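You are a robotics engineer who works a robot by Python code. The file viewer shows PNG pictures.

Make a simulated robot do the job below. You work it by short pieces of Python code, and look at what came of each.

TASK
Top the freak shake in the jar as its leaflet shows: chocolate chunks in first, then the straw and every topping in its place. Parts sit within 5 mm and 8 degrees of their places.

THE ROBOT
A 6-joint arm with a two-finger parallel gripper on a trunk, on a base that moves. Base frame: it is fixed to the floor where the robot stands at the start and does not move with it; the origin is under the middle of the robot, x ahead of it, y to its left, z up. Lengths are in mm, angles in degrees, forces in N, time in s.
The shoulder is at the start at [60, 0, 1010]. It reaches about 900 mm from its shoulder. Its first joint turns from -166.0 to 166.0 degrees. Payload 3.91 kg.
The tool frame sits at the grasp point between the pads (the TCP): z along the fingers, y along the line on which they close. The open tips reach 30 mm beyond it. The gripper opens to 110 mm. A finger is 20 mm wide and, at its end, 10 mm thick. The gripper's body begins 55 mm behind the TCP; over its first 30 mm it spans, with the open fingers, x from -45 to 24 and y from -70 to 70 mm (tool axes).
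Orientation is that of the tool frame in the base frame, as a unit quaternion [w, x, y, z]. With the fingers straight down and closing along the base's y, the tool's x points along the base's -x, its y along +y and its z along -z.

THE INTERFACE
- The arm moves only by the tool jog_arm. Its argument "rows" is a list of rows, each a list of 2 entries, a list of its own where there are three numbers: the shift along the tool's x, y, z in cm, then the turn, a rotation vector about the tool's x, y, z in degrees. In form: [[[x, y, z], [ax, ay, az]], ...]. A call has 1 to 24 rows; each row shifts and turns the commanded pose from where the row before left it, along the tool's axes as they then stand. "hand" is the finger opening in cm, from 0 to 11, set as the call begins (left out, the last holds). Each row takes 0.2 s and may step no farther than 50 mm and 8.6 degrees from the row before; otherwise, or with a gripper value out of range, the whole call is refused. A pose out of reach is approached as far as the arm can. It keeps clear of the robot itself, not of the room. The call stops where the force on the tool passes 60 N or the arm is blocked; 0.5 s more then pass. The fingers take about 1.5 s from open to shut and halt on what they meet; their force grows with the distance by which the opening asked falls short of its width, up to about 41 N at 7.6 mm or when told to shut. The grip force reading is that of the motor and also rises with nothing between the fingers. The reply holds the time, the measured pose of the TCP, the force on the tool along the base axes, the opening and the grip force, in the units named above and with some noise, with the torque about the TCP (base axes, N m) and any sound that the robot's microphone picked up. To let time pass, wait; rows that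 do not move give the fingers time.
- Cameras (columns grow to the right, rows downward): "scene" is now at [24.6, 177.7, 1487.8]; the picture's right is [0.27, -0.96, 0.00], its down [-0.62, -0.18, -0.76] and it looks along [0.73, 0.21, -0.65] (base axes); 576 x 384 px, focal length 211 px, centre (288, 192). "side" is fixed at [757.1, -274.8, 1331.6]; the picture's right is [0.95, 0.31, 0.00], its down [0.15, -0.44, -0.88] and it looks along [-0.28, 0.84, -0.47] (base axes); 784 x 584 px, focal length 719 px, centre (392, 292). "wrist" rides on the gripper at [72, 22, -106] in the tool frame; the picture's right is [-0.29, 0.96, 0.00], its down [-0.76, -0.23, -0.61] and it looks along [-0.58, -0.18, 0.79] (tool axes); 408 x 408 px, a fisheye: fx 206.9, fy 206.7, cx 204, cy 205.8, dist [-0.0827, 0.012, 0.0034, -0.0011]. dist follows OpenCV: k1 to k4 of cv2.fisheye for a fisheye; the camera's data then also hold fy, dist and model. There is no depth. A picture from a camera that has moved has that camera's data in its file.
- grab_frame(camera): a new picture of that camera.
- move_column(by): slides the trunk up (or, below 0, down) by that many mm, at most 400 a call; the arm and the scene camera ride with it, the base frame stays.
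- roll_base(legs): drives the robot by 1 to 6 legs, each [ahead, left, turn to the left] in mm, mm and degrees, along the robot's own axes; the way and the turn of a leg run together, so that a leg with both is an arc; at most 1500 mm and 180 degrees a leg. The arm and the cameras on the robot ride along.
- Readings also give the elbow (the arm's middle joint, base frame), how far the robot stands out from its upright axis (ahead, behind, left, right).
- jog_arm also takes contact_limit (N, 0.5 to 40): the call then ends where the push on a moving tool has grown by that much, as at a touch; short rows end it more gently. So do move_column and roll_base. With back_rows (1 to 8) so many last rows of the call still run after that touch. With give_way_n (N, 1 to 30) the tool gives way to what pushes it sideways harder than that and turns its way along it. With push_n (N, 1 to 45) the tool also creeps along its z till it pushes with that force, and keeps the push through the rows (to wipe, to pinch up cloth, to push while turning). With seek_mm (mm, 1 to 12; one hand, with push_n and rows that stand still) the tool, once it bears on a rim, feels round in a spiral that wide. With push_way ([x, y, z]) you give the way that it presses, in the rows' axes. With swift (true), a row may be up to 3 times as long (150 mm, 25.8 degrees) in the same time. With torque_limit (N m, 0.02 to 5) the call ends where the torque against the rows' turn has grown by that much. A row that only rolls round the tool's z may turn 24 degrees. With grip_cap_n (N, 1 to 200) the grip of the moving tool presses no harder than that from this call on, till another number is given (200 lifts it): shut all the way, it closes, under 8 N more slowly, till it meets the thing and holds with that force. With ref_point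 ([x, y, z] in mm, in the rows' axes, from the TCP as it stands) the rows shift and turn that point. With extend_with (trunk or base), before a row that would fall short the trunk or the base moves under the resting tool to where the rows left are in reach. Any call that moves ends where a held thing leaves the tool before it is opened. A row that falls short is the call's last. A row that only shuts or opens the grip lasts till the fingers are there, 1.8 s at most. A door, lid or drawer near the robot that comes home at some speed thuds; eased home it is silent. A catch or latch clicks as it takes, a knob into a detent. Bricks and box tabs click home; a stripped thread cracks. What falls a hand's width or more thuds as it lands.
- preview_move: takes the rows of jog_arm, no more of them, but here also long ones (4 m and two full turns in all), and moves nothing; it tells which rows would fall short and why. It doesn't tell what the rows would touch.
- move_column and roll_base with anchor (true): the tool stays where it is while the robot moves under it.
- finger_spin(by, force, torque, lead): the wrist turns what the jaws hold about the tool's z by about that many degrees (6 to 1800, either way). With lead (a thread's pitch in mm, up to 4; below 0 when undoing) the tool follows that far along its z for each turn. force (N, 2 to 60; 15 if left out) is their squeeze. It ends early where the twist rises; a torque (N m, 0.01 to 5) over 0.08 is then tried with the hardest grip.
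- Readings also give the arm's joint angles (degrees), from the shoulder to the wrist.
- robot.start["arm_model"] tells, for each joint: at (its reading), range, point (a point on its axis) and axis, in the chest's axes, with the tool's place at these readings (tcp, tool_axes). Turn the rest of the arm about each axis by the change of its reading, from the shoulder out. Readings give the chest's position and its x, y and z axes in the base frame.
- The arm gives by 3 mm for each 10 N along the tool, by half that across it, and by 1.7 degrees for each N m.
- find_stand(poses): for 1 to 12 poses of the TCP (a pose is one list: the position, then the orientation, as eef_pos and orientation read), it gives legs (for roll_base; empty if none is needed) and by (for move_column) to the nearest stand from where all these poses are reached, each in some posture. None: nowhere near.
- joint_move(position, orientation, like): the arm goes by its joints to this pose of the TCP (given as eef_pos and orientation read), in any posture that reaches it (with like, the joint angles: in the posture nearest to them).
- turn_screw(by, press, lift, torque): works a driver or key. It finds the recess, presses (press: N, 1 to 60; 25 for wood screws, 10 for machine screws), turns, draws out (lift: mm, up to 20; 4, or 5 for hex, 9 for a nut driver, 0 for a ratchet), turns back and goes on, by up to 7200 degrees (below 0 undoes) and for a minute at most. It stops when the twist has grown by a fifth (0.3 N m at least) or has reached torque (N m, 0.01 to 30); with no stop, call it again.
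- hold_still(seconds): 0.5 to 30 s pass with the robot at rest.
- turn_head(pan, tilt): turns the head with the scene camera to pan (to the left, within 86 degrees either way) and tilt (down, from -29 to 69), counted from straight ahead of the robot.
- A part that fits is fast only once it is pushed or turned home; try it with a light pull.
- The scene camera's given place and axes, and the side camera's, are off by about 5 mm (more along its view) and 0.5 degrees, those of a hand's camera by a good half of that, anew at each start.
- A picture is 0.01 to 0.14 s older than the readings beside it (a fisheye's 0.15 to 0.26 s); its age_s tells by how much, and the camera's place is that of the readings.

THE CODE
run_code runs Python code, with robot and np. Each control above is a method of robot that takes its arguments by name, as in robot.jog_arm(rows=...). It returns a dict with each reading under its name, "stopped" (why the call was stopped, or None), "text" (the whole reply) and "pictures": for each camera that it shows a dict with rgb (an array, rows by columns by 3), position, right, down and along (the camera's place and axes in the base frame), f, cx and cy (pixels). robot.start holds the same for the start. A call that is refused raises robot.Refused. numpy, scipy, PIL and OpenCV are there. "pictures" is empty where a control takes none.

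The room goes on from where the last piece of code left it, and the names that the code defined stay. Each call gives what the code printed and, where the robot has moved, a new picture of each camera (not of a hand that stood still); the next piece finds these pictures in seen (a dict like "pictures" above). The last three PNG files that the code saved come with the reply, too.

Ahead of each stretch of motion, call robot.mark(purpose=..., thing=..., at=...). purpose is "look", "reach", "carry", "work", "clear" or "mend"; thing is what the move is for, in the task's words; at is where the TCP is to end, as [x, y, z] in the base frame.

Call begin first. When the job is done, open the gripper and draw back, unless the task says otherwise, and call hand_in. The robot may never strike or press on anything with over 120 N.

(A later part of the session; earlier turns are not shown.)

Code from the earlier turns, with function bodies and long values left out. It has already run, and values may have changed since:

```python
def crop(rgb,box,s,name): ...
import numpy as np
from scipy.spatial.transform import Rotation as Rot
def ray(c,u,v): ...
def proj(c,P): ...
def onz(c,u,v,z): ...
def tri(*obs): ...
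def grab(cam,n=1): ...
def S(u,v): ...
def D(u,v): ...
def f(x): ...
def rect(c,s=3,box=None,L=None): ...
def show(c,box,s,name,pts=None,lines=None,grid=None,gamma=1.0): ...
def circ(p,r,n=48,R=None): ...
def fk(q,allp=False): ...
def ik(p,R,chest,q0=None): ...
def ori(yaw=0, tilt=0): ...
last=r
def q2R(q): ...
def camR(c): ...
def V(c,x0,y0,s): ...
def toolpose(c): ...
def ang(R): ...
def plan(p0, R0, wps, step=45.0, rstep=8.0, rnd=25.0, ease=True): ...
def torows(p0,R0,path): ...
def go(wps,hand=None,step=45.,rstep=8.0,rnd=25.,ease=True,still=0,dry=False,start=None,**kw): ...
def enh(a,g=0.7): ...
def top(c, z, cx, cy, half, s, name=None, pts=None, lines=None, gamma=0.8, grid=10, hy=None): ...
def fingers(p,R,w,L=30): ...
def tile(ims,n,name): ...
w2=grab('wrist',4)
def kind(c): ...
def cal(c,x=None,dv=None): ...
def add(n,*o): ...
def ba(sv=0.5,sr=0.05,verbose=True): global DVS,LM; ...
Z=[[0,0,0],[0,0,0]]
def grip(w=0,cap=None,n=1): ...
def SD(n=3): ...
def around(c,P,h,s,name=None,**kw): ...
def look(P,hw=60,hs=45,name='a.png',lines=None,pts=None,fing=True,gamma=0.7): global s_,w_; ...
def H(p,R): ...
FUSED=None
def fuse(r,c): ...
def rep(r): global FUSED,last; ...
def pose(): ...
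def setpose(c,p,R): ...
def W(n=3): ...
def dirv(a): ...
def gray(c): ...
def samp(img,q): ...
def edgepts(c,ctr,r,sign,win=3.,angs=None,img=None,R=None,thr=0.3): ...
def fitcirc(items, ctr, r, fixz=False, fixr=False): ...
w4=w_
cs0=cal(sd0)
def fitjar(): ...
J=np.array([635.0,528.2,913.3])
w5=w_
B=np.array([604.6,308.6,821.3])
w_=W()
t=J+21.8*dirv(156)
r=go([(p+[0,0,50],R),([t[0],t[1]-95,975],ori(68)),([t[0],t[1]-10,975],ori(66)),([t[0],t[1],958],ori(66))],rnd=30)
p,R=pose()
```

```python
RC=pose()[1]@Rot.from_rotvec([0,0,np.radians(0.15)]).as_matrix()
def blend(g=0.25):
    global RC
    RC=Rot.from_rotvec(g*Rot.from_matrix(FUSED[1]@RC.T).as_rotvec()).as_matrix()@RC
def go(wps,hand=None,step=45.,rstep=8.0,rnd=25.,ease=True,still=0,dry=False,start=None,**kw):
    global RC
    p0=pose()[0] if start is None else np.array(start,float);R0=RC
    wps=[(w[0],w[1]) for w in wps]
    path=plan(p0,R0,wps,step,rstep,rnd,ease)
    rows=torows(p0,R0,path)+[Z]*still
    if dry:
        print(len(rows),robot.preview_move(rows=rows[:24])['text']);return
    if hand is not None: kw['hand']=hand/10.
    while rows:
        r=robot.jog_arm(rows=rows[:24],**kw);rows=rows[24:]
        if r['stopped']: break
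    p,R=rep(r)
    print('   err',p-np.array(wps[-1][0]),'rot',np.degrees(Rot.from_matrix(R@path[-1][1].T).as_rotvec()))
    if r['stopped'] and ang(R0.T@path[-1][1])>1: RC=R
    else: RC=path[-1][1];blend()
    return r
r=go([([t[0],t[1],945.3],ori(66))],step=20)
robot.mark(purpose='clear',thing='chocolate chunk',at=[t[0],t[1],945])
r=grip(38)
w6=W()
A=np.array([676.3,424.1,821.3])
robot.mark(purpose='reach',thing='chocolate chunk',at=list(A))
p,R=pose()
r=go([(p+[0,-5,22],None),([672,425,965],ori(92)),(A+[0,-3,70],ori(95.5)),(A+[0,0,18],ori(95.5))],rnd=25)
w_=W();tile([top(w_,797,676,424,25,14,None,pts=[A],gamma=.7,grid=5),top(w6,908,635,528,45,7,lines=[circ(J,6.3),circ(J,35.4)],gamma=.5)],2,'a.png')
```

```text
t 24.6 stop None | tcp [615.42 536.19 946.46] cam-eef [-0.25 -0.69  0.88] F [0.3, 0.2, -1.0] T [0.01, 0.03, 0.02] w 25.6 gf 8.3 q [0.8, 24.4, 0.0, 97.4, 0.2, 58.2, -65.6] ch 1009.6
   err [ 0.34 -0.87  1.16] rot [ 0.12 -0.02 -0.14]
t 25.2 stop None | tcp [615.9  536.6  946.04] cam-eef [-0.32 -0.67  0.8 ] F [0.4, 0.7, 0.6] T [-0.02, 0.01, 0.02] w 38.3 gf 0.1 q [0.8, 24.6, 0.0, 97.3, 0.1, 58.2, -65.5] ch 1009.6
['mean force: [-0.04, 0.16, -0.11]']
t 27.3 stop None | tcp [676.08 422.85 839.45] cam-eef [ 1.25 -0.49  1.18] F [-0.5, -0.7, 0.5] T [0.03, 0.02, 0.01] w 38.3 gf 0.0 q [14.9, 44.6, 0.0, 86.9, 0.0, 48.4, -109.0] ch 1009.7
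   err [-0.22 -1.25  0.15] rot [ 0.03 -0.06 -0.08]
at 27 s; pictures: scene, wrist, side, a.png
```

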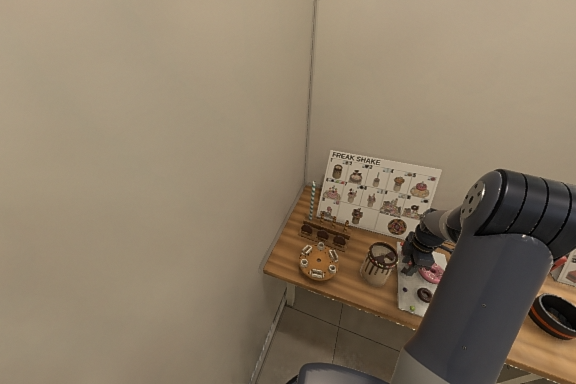

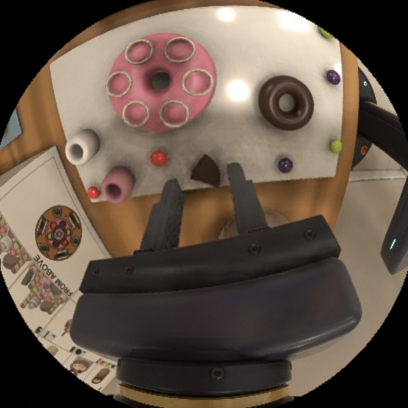

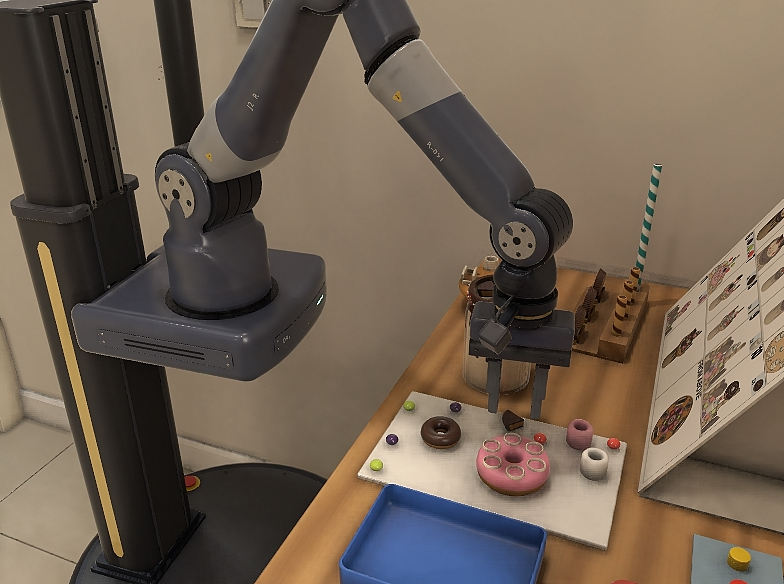

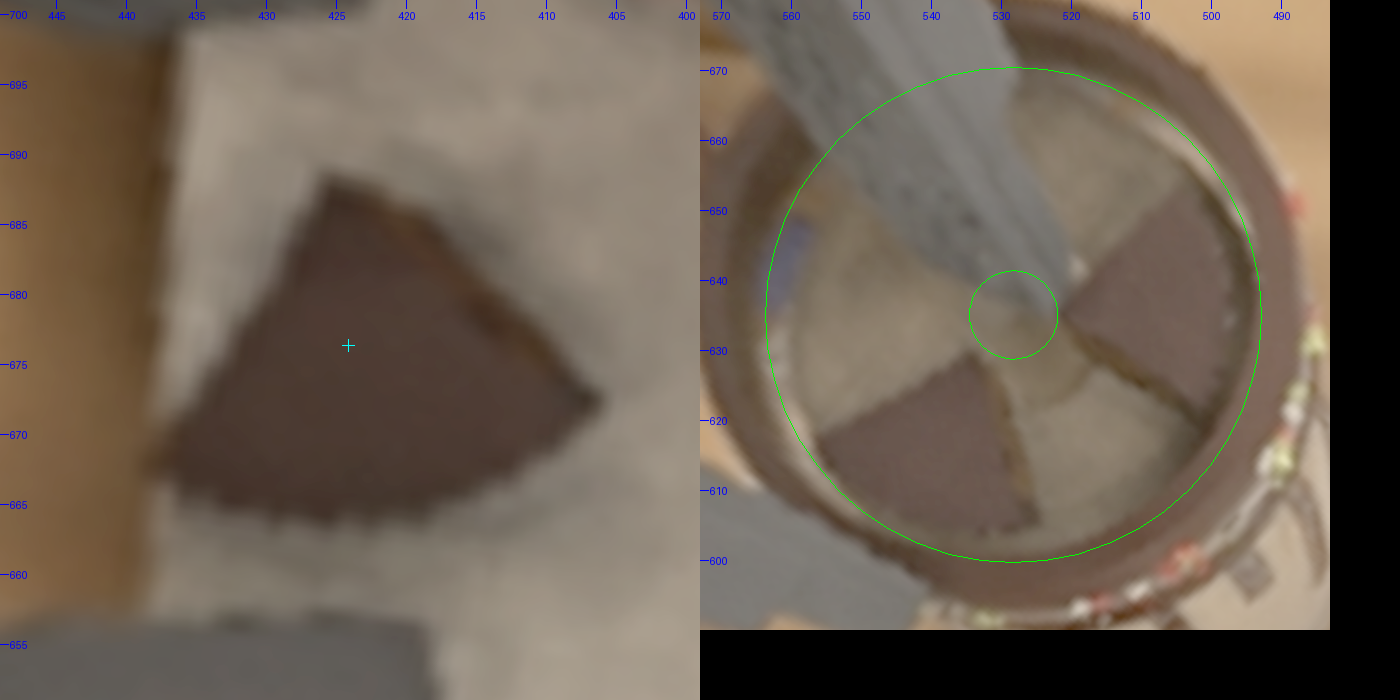

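```python
A=np.array([676.2,423.6,821.3])
r=go([(A,ori(96))],step=20)
r=grip(0,cap=8)
assert 23<r['grip_width']<27
t=J+22.8*dirv(36)
robot.mark(purpose='carry',thing='chocolate chunk',at=[t[0],t[1],945])
p,R=pose()
r=go([(p+[0,-3,70],ori(96)),(p+[0,5,150],ori(65)),([t[0],t[1]-20,985],ori(-35)),([t[0],t[1],958],ori(-54))],rnd=30,rstep=8.3)
look(J,hw=72,hs=60,lines=[circ(J,35.4),circ(J-[0,0,15],7)],gamma=.6)
p,R=pose()
top(w_,p[2]-24.2,t[0],t[1],30,12,'b.png',pts=[p],gamma=.6,grid=5)
```

```text
t 28.3 stop None | tcp [675.42 424.45 821.86] cam-eef [0.05 0.5  0.53] F [-0.1, 0.2, 0.0] T [0.01, 0.06, 0.0] w 38.3 gf 0.0 q [14.7, 46.8, 0.0, 87.2, 0.0, 46.0, -109.3] ch 1009.6
   err [-0.78  0.85  0.56] rot [ 0.04 -0.04 -0.19]
t 29.5 stop None | tcp [675.47 423.92 822.36] cam-eef [0.56 0.07 0.52] F [-0.7, -0.3, -0.1] T [0.0, -0.04, 0.01] w 25.2 gf 8.1 q [14.7, 46.8, 0.0, 87.1, -0.1, 46.2, -109.6] ch 1009.6
['mean force: [-0.09, -0.02, 0.16]']
t 34.2 stop None | tcp [654.17 542.8  956.22] cam-eef [-0.45  1.66  0.73] F [0.3, 0.3, 0.1] T [-0.05, 0.03, -0.01] w 25.3 gf 8.3 q [-0.2, 28.4, 0.0, 89.3, -0.1, 62.0, 55.5] ch 1009.6
   err [ 0.72  1.2  -1.78] rot [-0.1  -0.23 -0.04]
at 34 s; pictures: scene, wrist, side, a.png, b.png
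```

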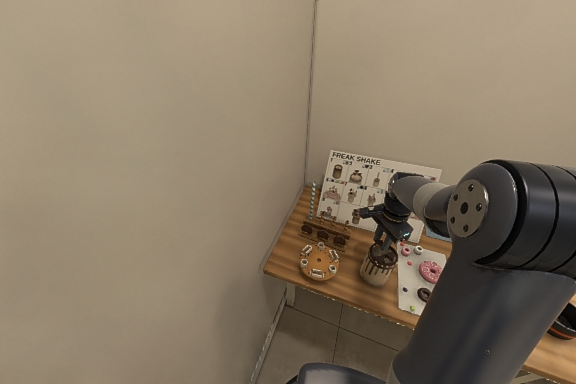

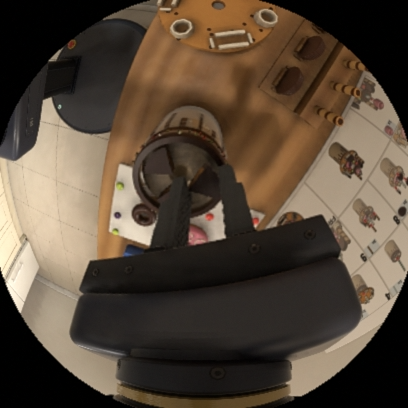

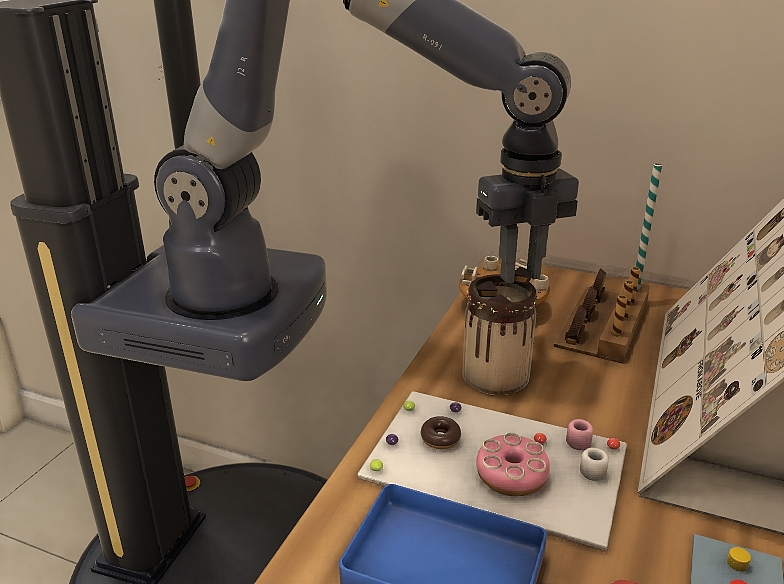

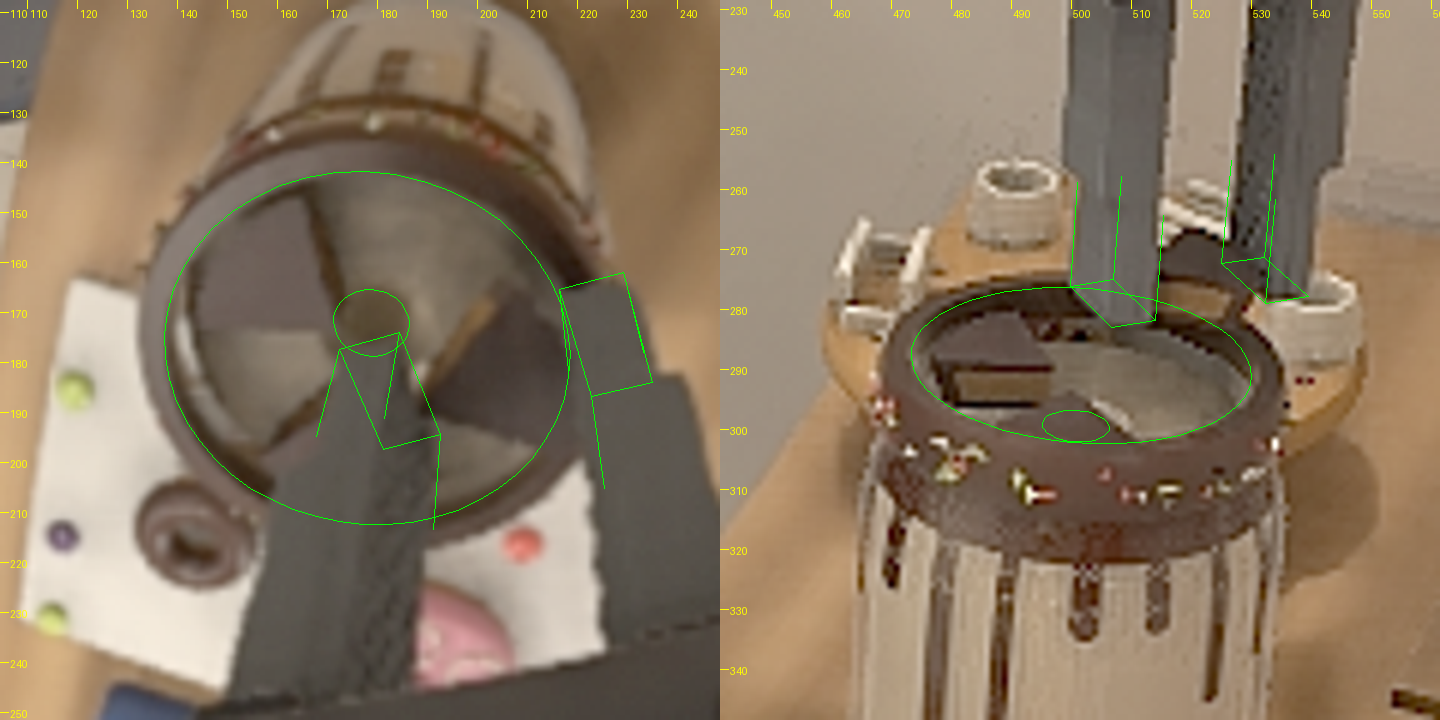

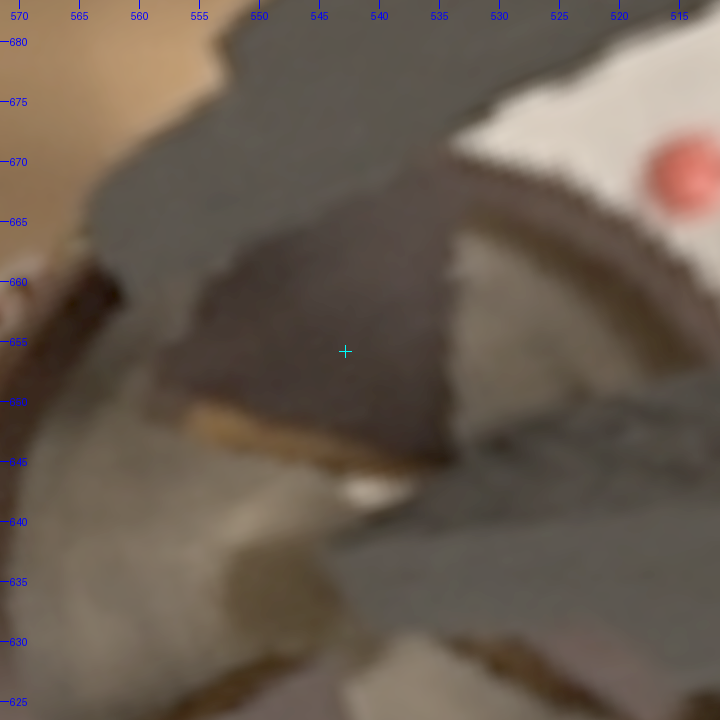

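```python
w7=w_
r=go([([t[0],t[1],945.3],ori(-54))],step=20)
robot.mark(purpose='clear',thing='chocolate chunk',at=[t[0],t[1],945])
r=grip(38)
w8=W();s8=SD()
tile([top(w8,908,635,528,45,7,lines=[circ(J,6.3),circ(J,35.4)],gamma=.5),around(s8,J,45,7,gamma=.6)],2,'a.png')
def green(c):
    a=c['rgb'].astype(np.float32);return a[...,1]-a[...,0]
Ls=[[LM['strawtop'],[803.5,791.5,790]]]
tile([show(w4,(345,185,408,285),9,None,lines=Ls,grid=10,gamma=.7),show(cs0,(620,155,680,300),6,None,lines=Ls,grid=10,gamma=.7)],2,'b.png')
```

```text
t 35.1 stop None | tcp [653.32 541.7  946.08] cam-eef [-0.61 -0.02  2.26] F [-0.7, 0.0, -0.2] T [0.01, 0.0, 0.01] w 25.3 gf 8.1 q [0.1, 29.2, 0.0, 90.3, -0.1, 60.2, 55.1] ch 1009.6
   err [-0.13  0.09  0.78] rot [-0.1  -0.24  0.04]
t 35.7 stop None | tcp [652.82 540.97 946.65] cam-eef [-0.25  1.23  2.18] F [-0.2, 0.2, -0.1] T [0.02, 0.0, -0.02] w 38.4 gf 0.0 q [0.1, 29.2, 0.0, 90.3, -0.1, 60.3, 55.1] ch 1009.6
['mean force: [0.06, -0.17, -0.24]']
at 36 s; pictures: scene, wrist, side, a.png, b.png
```

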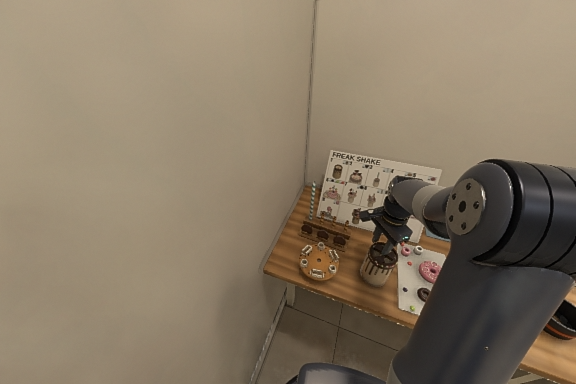

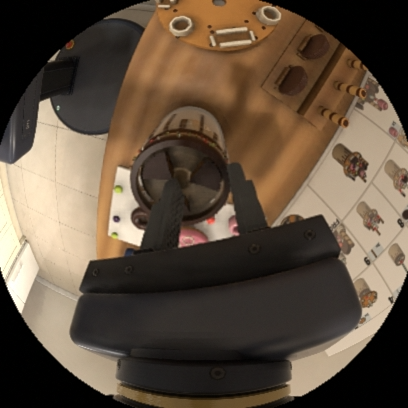

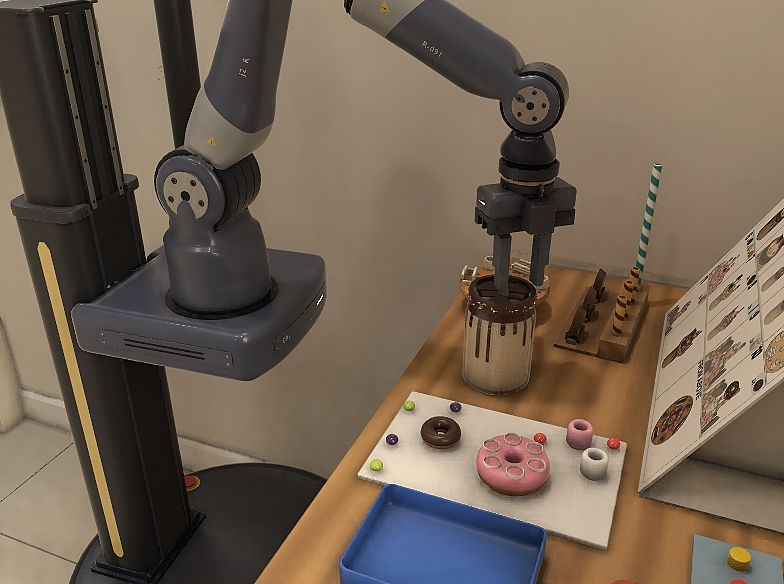

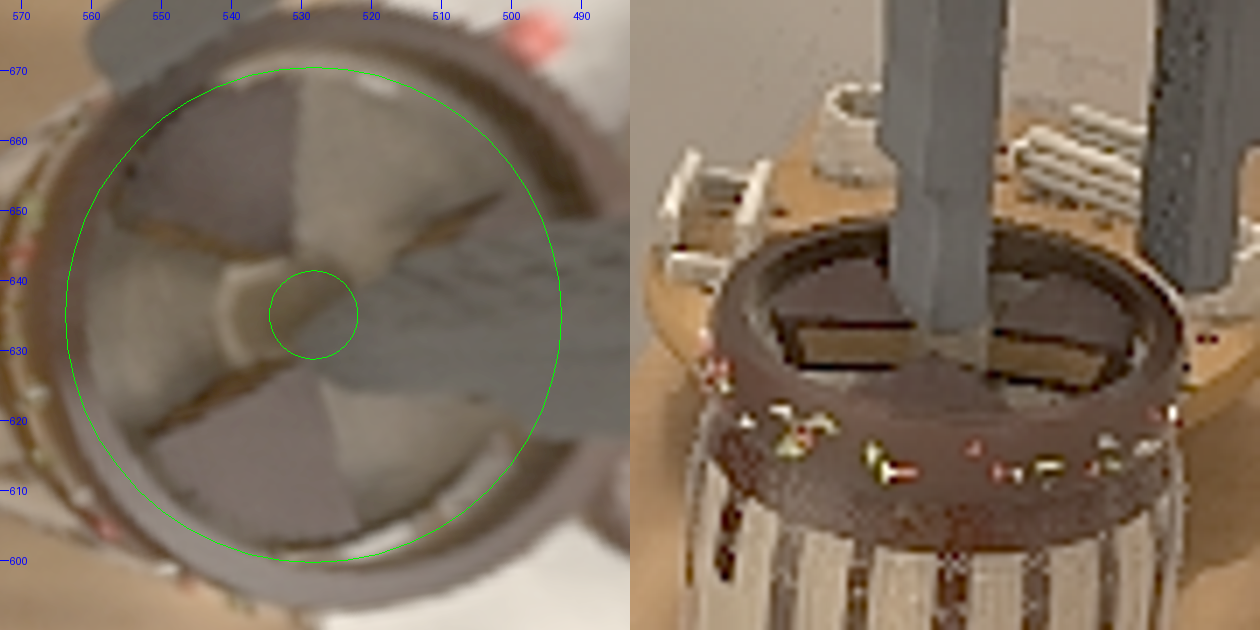

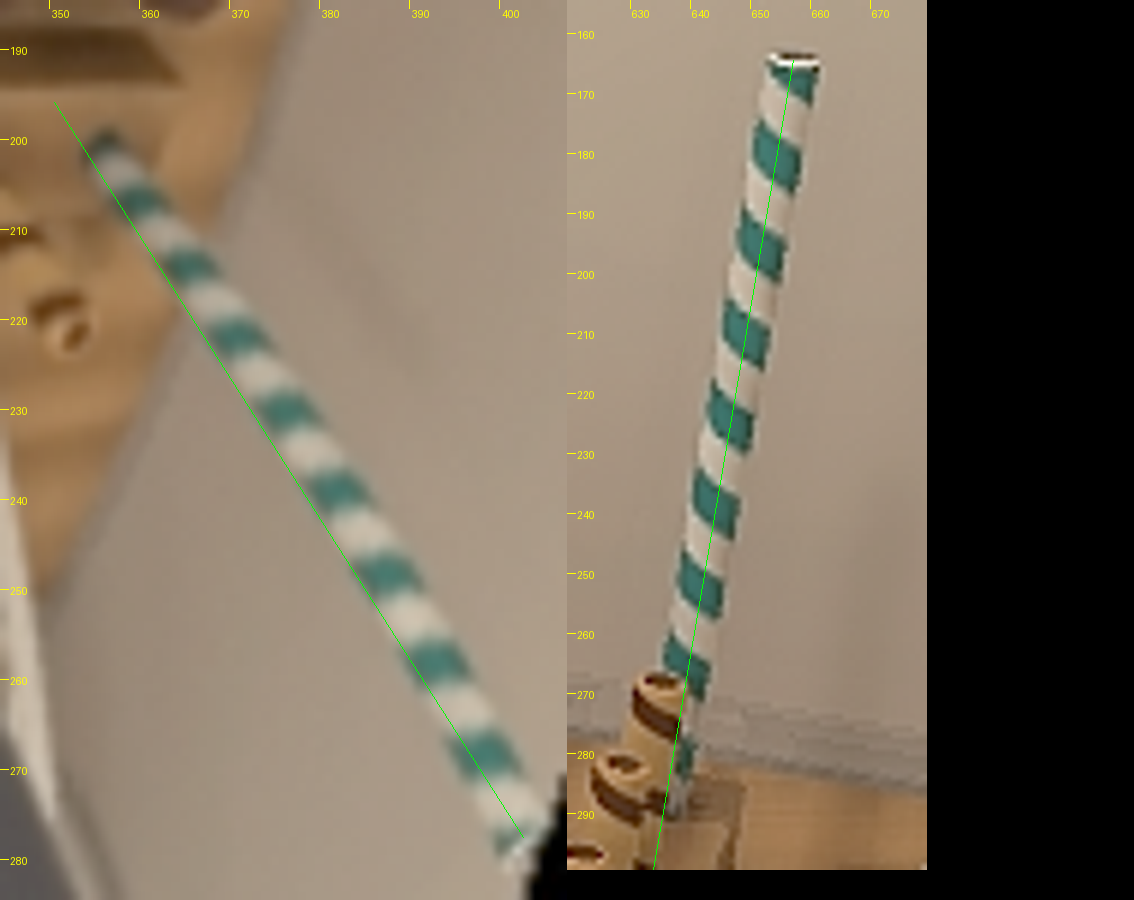

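```python
CHEST=np.array(last['chest position']);CA=np.array(last['chest axes']).T
def ikw(p,R,q0=None): return ik(CA.T@(np.array(p,float)-CHEST),CA.T@R,np.zeros(3),last['joint angles'] if q0 is None else q0)
for z in(1003,1040,1070): print(ikw([803,794,z],ori(0)))
robot.mark(purpose='reach',thing='straw',at=[803,794,1003])
p,R=pose()
r=go([(p+[0,5,35],None),([715,760,1005],ori(-3)),([772,794,1003],ori(0))],hand=32,rnd=30)
w9=W();s9=SD()
Ls=[[[803.2,794.5,1011.6],[803.2,794.5,790]]]
tile([show(w9,(150,90,290,260),5,None,lines=Ls,grid=10,gamma=.7),show(s9,(600,130,700,300),5,None,lines=Ls,grid=10,gamma=.7)],2,'b.png')
```

```text
(array([-22.98,  59.67,   0.  ,  27.11,  -0.02,  93.19,  24.21]), 0.0)
(array([-22.98,  59.92,   0.  ,  20.36,  -0.02,  99.7 ,  24.21]), 0.0)
(array([-22.98,  61.37,   0.  ,  12.45,  -0.02, 106.16,  24.21]), 0.0)
t 38.9 stop None | tcp [ 772.81  796.5  1003.18] cam-eef [-0.98 -2.01 -0.75] F [-0.4, -0.8, 1.2] T [0.01, -0.01, 0.04] w 31.9 gf 0.0 q [-24.3, 53.3, 0.0, 38.9, -0.3, 87.7, 25.5] ch 1010.2
   err [0.81 2.5  0.18] rot [-0.23 -0.22  0.1 ]
at 39 s; pictures: scene, wrist, side, b.png
```

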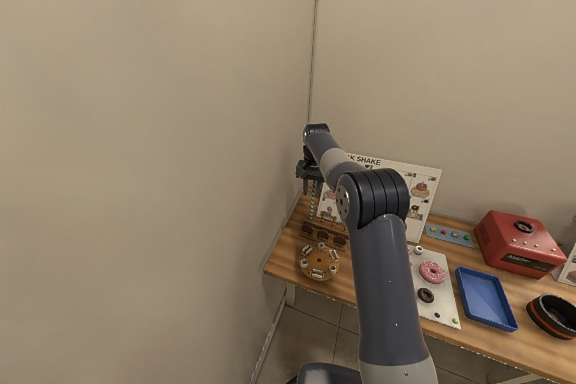

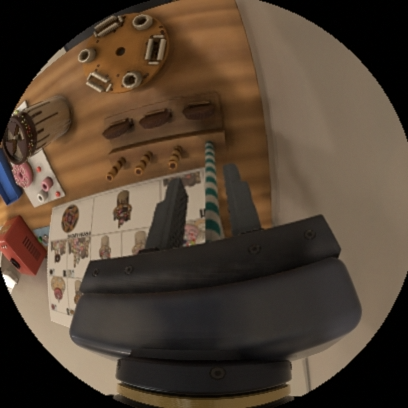

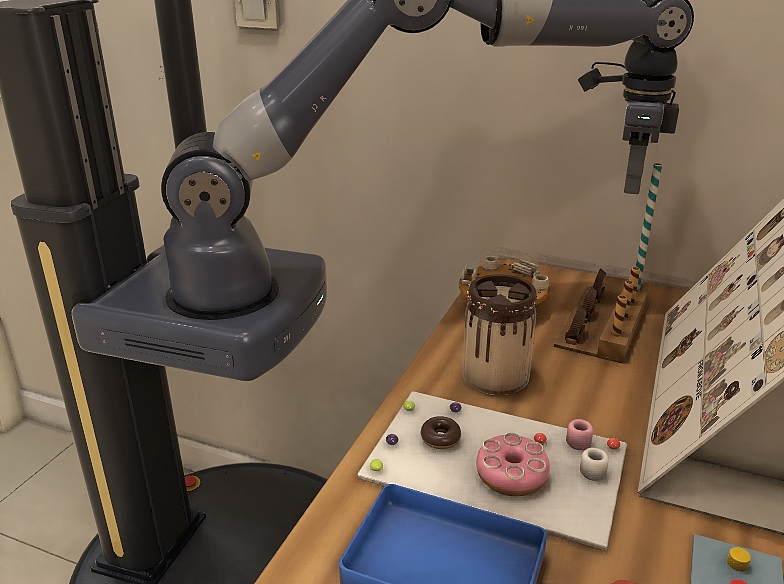

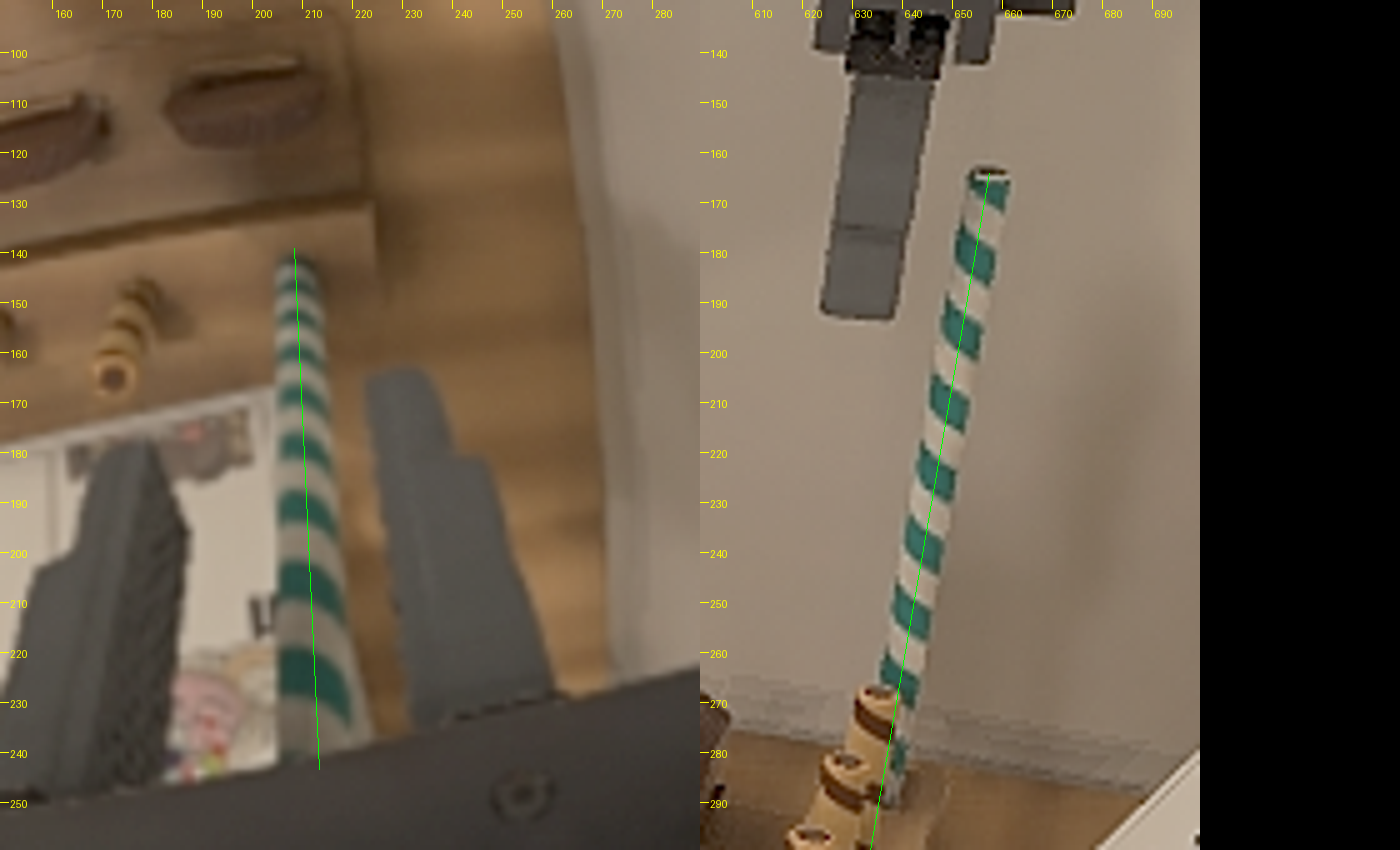

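```python
r=go([([803.2,795.2,1003],ori(0))],step=20)
r=grip(0,cap=12)
w10=W();s10=SD()
p,R=pose()
Ls=[[p+R@[0,0,-9],p+R@[0,0,215]]]
tile([show(w10,(150,90,290,260),5,None,lines=Ls,grid=10,gamma=.7),show(s10,(600,130,700,300),5,None,lines=Ls+fingers(p,R,12,24),grid=10,gamma=.7)],2,'b.png')
```

```text
t 40.0 stop None | tcp [ 802.11  792.97 1000.92] cam-eef [0.38 1.23 1.41] F [0.0, 0.0, 0.0] T [-0.02, -0.01, 0.01] w 31.9 gf 0.1 q [-22.8, 59.4, 0.0, 28.0, 0.2, 92.6, 23.9] ch 1010.2
   err [-1.09 -2.23 -2.08] rot [0.16 0.12 0.03]
t 41.9 stop None | tcp [ 803.05  792.91 1000.67] cam-eef [1.84 0.69 0.57] F [-0.8, 0.1, -0.8] T [0.0, 0.05, 0.03] w 11.3 gf 15.4 q [-22.8, 59.6, 0.0, 27.5, 0.0, 93.0, 24.0] ch 1010.2
['mean force: [0.08, 0.03, 0.14]']
at 42 s; pictures: scene, wrist, side, b.png
```

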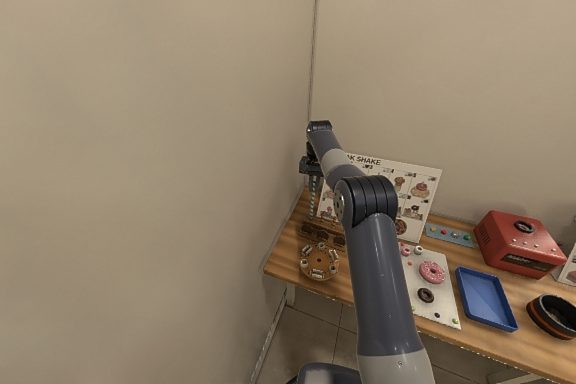

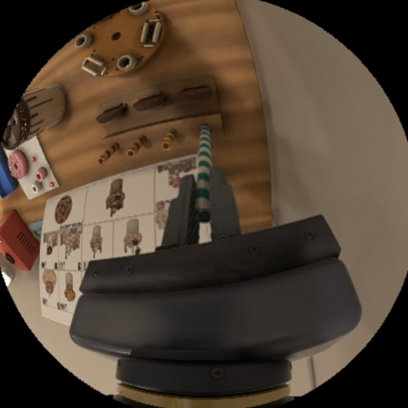

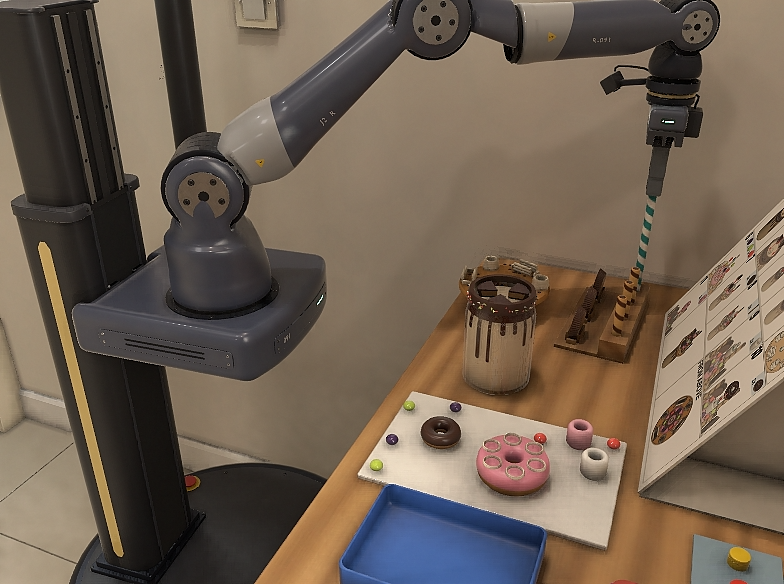

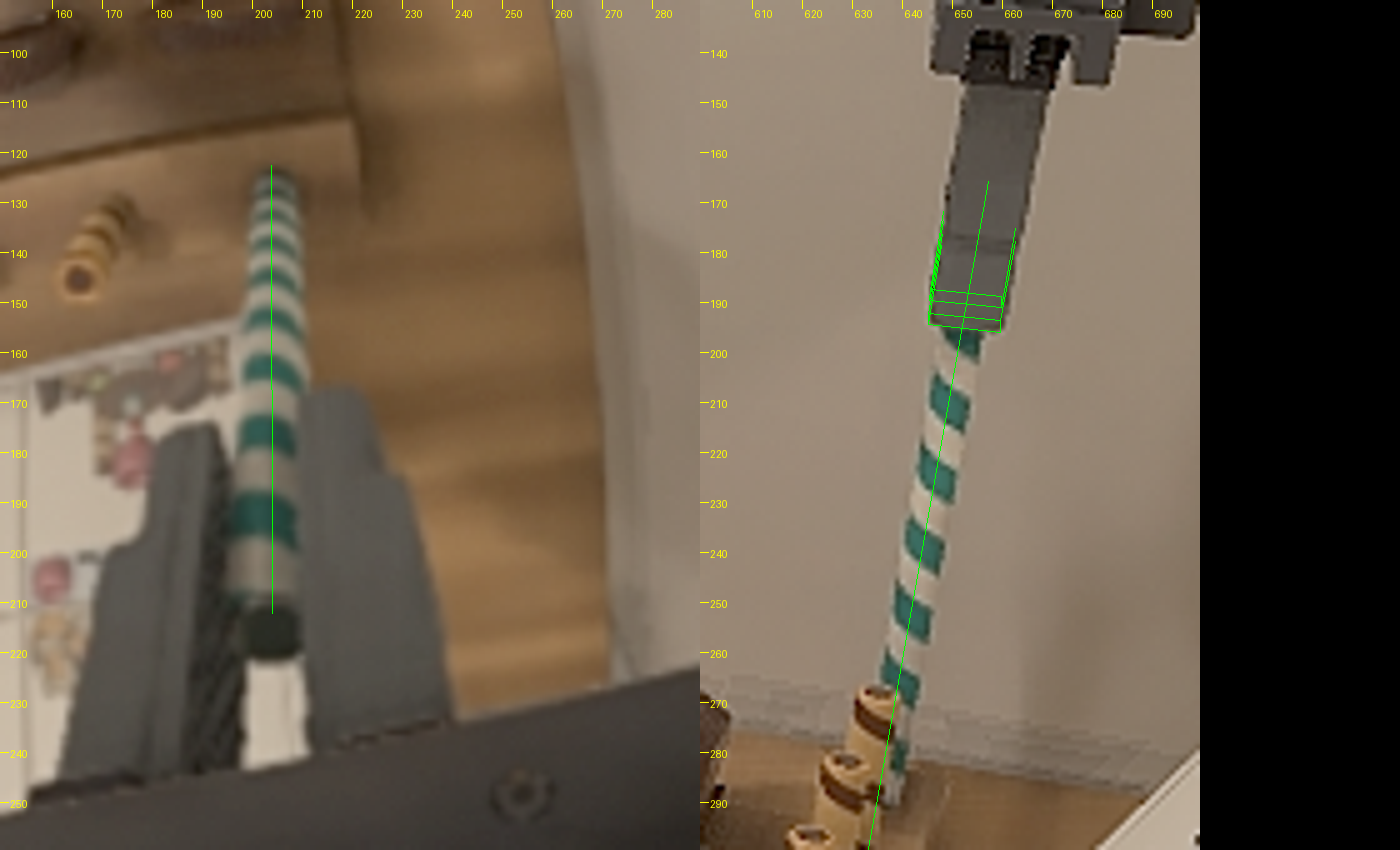

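```python
robot.mark(purpose='carry',thing='straw',at=[J[0],J[1],1002])
p,R=pose()
r=go([(p+[0,0,50],None),(p+[-40,-40,100],None),([690,620,1165],None),([J[0]+5,J[1]+8,1165],None),([J[0],J[1],1140],ori(0))],rnd=22)
w11=W(5);s11=SD(5)
p,R=pose()
Ls=[[p+R@[0,0,-9],p+R@[0,0,215]],circ(p+R@[0,0,215],6)]
tile([show(w11,(170,85,240,175),10,None,lines=Ls+[circ(J,35.4)],grid=10,gamma=.7),show(s11,(465,230,535,320),10,None,lines=Ls+[circ(J,35.4)],grid=10,gamma=.7)],2,'b.png')
```

```text
t 45.3 stop None | tcp [ 635.19  531.74 1142.08] cam-eef [ 0.62 -0.55  0.28] F [0.0, 0.8, 0.1] T [-0.01, 0.02, -0.01] w 11.2 gf 14.5 q [1.4, 16.8, 0.0, 71.5, -0.1, 91.8, -0.2] ch 1010.1
   err [0.19 3.54 2.08] rot [-0.12  0.08  0.08]
at 45 s; pictures: scene, wrist, side, b.png
```

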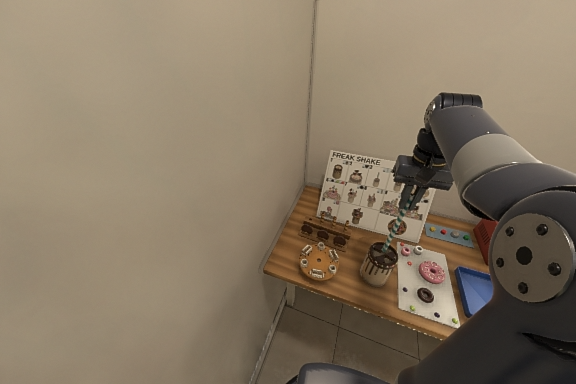

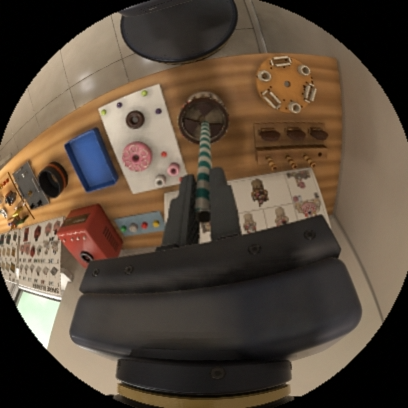

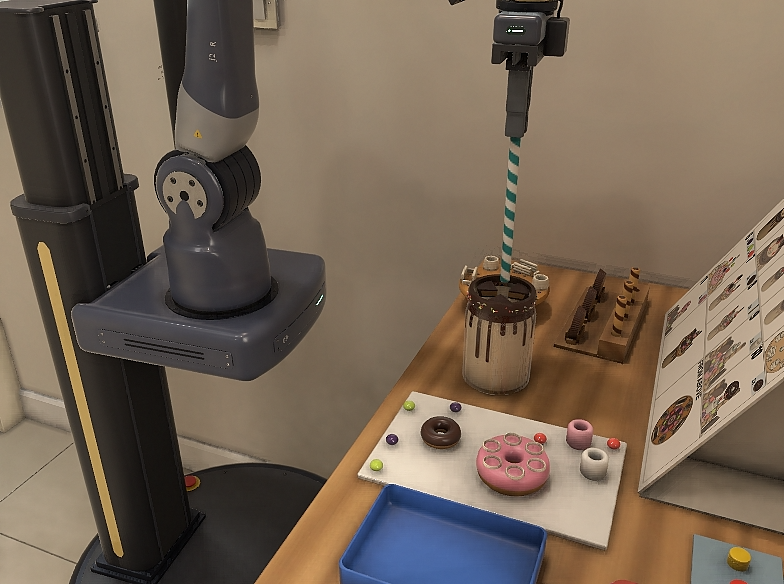

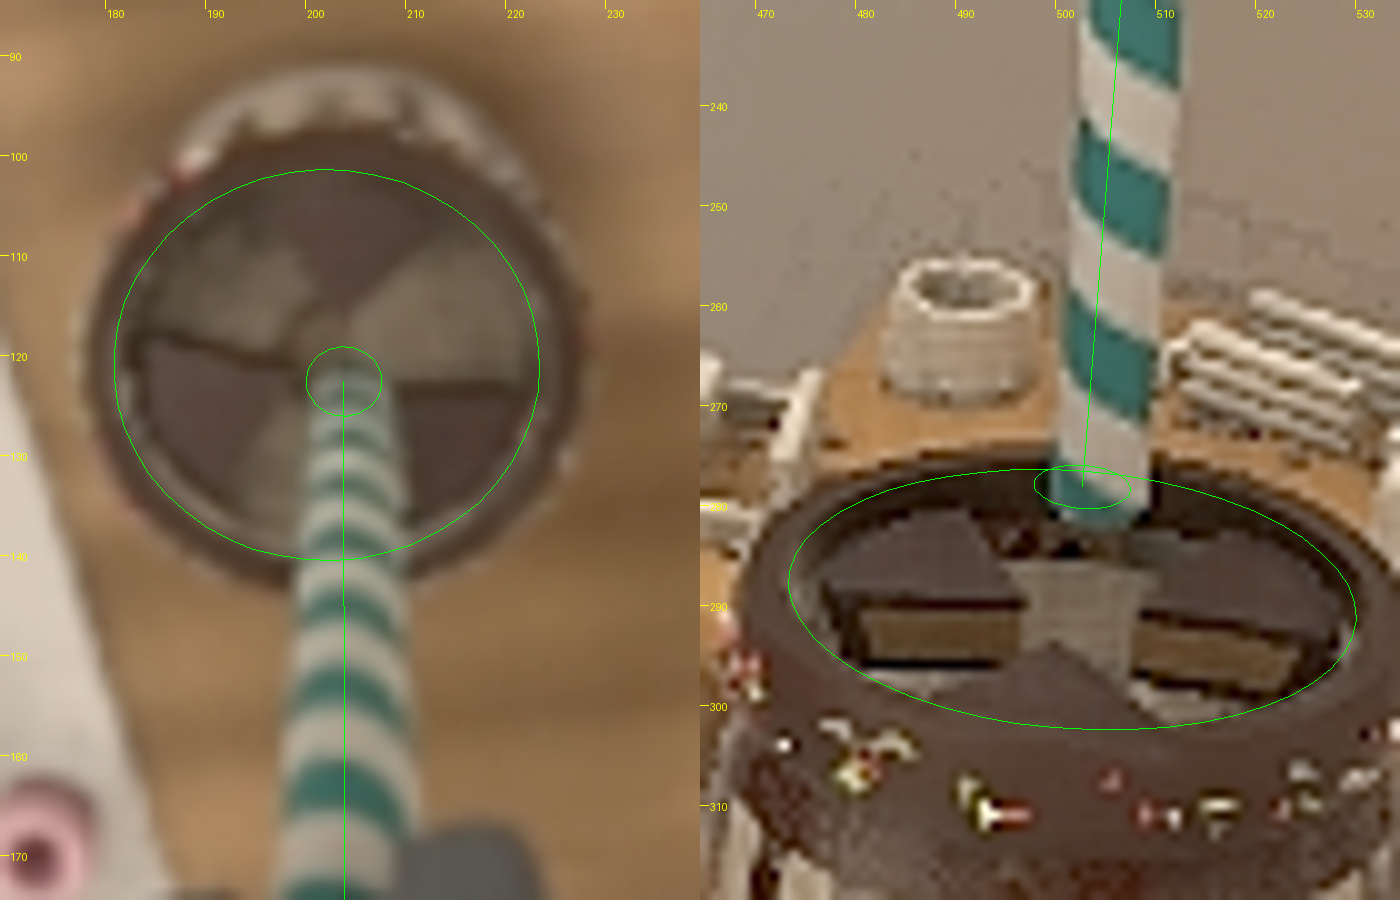

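```python
b,e=tri((w11,204.6,123.3),(s11,504.5,279.8));print(b,e)
p,R=pose();print(R.T@(b-p))
d=np.array([635.2,528.7,912.5])-b;print(d)
r=go([(p+d,None)],step=10)
w12=W(5);s12=SD(5)
q=np.array([635.2,528.7,912.5])
Ls=[[q,q+[0,0,200]],circ(q,6)]
tile([show(w12,(170,85,240,175),10,None,lines=Ls+[circ(J,35.4)],grid=10,gamma=.7),show(s12,(465,230,535,320),10,None,lines=Ls+[circ(J,35.4)],grid=10,gamma=.7)],2,'b.png')
```

```text
[636.95 531.92 924.84] [0.1, 0.1]
[ -2.08   0.62 217.24]
[ -1.75  -3.22 -12.34]
t 46.2 stop None | tcp [ 633.45  527.4  1129.06] cam-eef [ 2.51  0.34 -0.13] F [0.1, 0.2, -0.4] T [0.02, 0.0, 0.01] w 11.2 gf 15.2 q [2.0, 16.6, 0.0, 73.9, -0.1, 89.5, -0.9] ch 1010.1
   err [ 0.02 -1.11 -0.68] rot [-0.1   0.07  0.08]
at 46 s; pictures: scene, wrist, side, b.png
```

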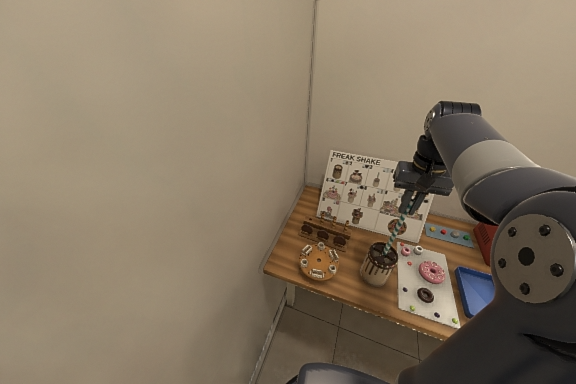

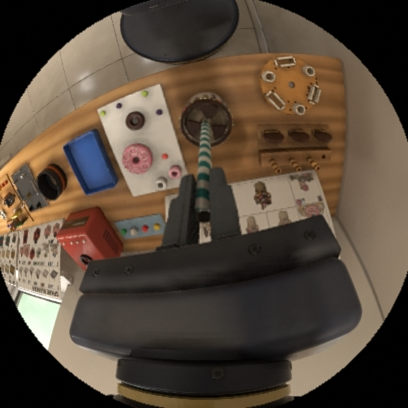

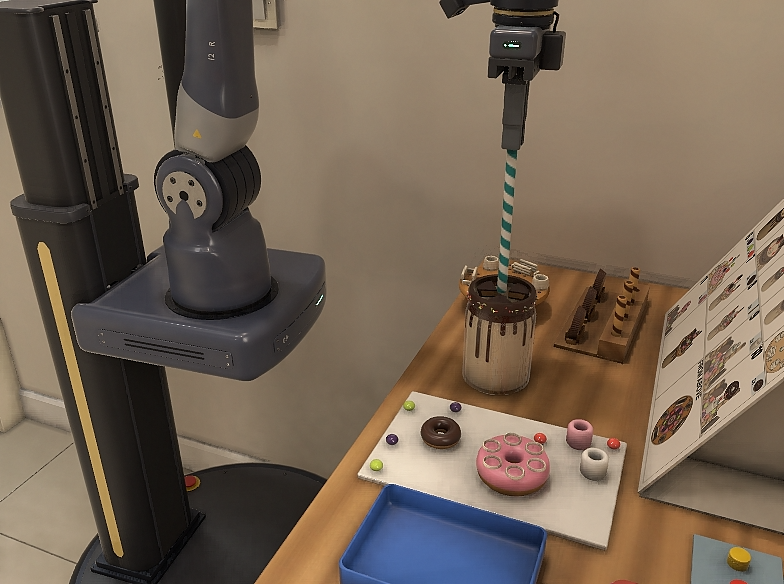

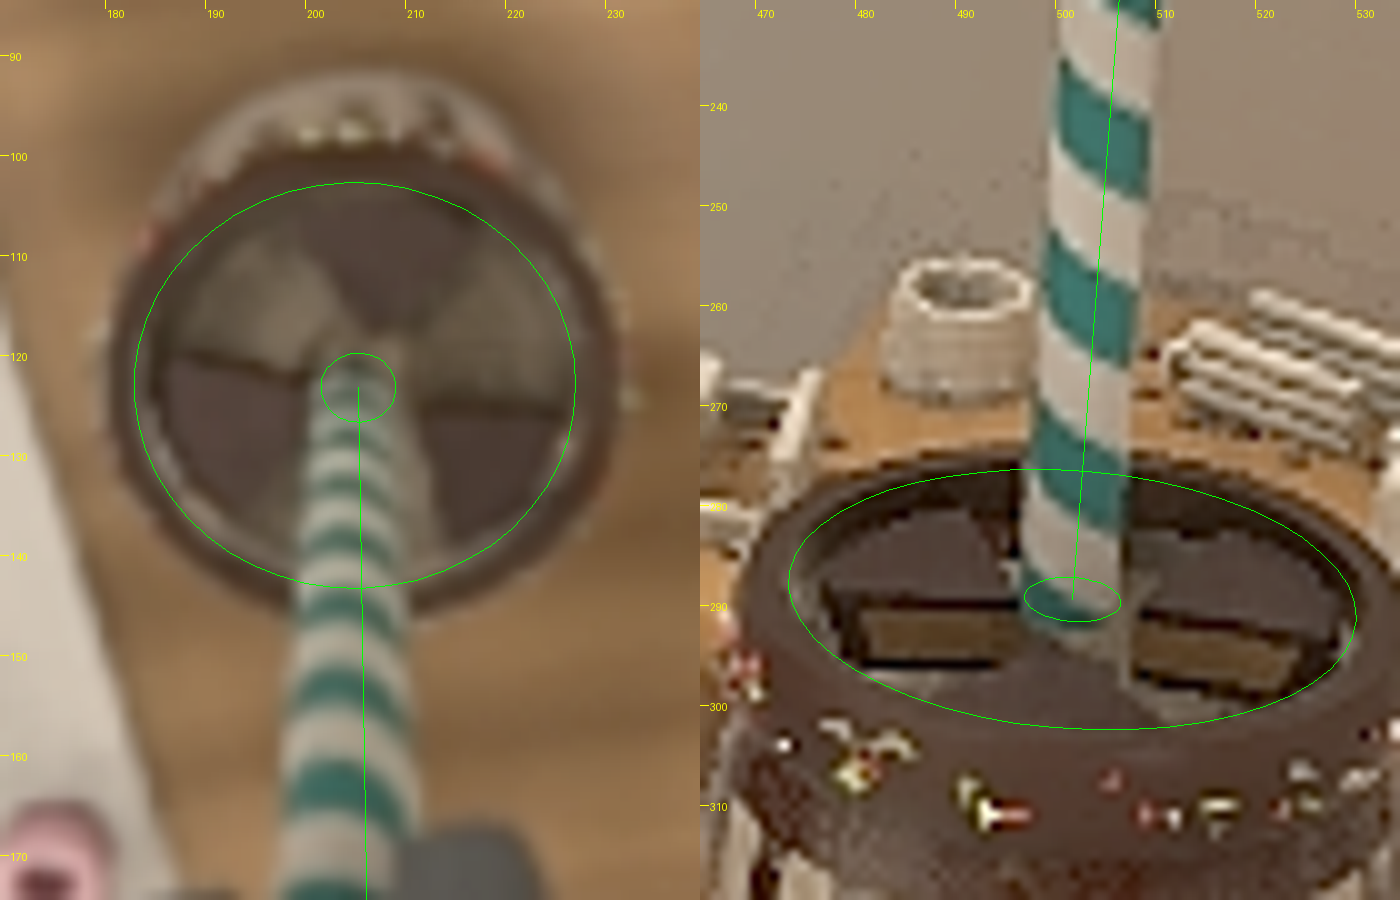

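```python
p,R=pose()
ft=np.array([-2.08,0.62,217.2])
foot=np.array([634.8,527.5,911.8])
ax=R@(ft-[0,0,-10]);ax/=np.linalg.norm(ax)
Rn=Rot.from_rotvec(np.cross(ax,[0,0,-1])).as_matrix()@RC
off=foot-(p+R@ft);print(off)
def tcpfor(f,Rr): return np.array(f)-off-Rr@ft
r=go([(tcpfor([635.2,528.7,910.5],RC),RC),(tcpfor([635.2,528.5,890],Rn),Rn),(tcpfor([635.1,528.3,780],Rn),Rn)],step=5,rnd=0,ease=False,contact_limit=3)
w13=W(3);s13=SD(3)
around(s13,J+[0,0,30],90,5,'a.png',grid=10,gamma=.7)
```

```text
[-0.39 -0.03 -0.06]
t 51.5 stop stopped in row 24: the force on the tool changed by as much as was asked; the commanded pose now lies on the row's line, as far along as the tool got | tcp [ 634.49  526.81 1021.99] cam-eef [ 0.3  -0.65  1.28] F [0.5, 1.7, 1.2] T [0.22, -0.01, -0.01] w 11.3 gf 15.4 q [2.2, 21.1, 0.0, 87.1, 0.1, 72.2, -1.0] ch 1010.1
["stopped in row 24: the force on the tool changed by as much as was asked; the commanded pose now lies on the row's line, as far along as the tool got"]
   err [-0.7  -1.21 24.72] rot [ 0.09 -0.08 -0.04]
at 51 s; pictures: scene, wrist, side, a.png
```

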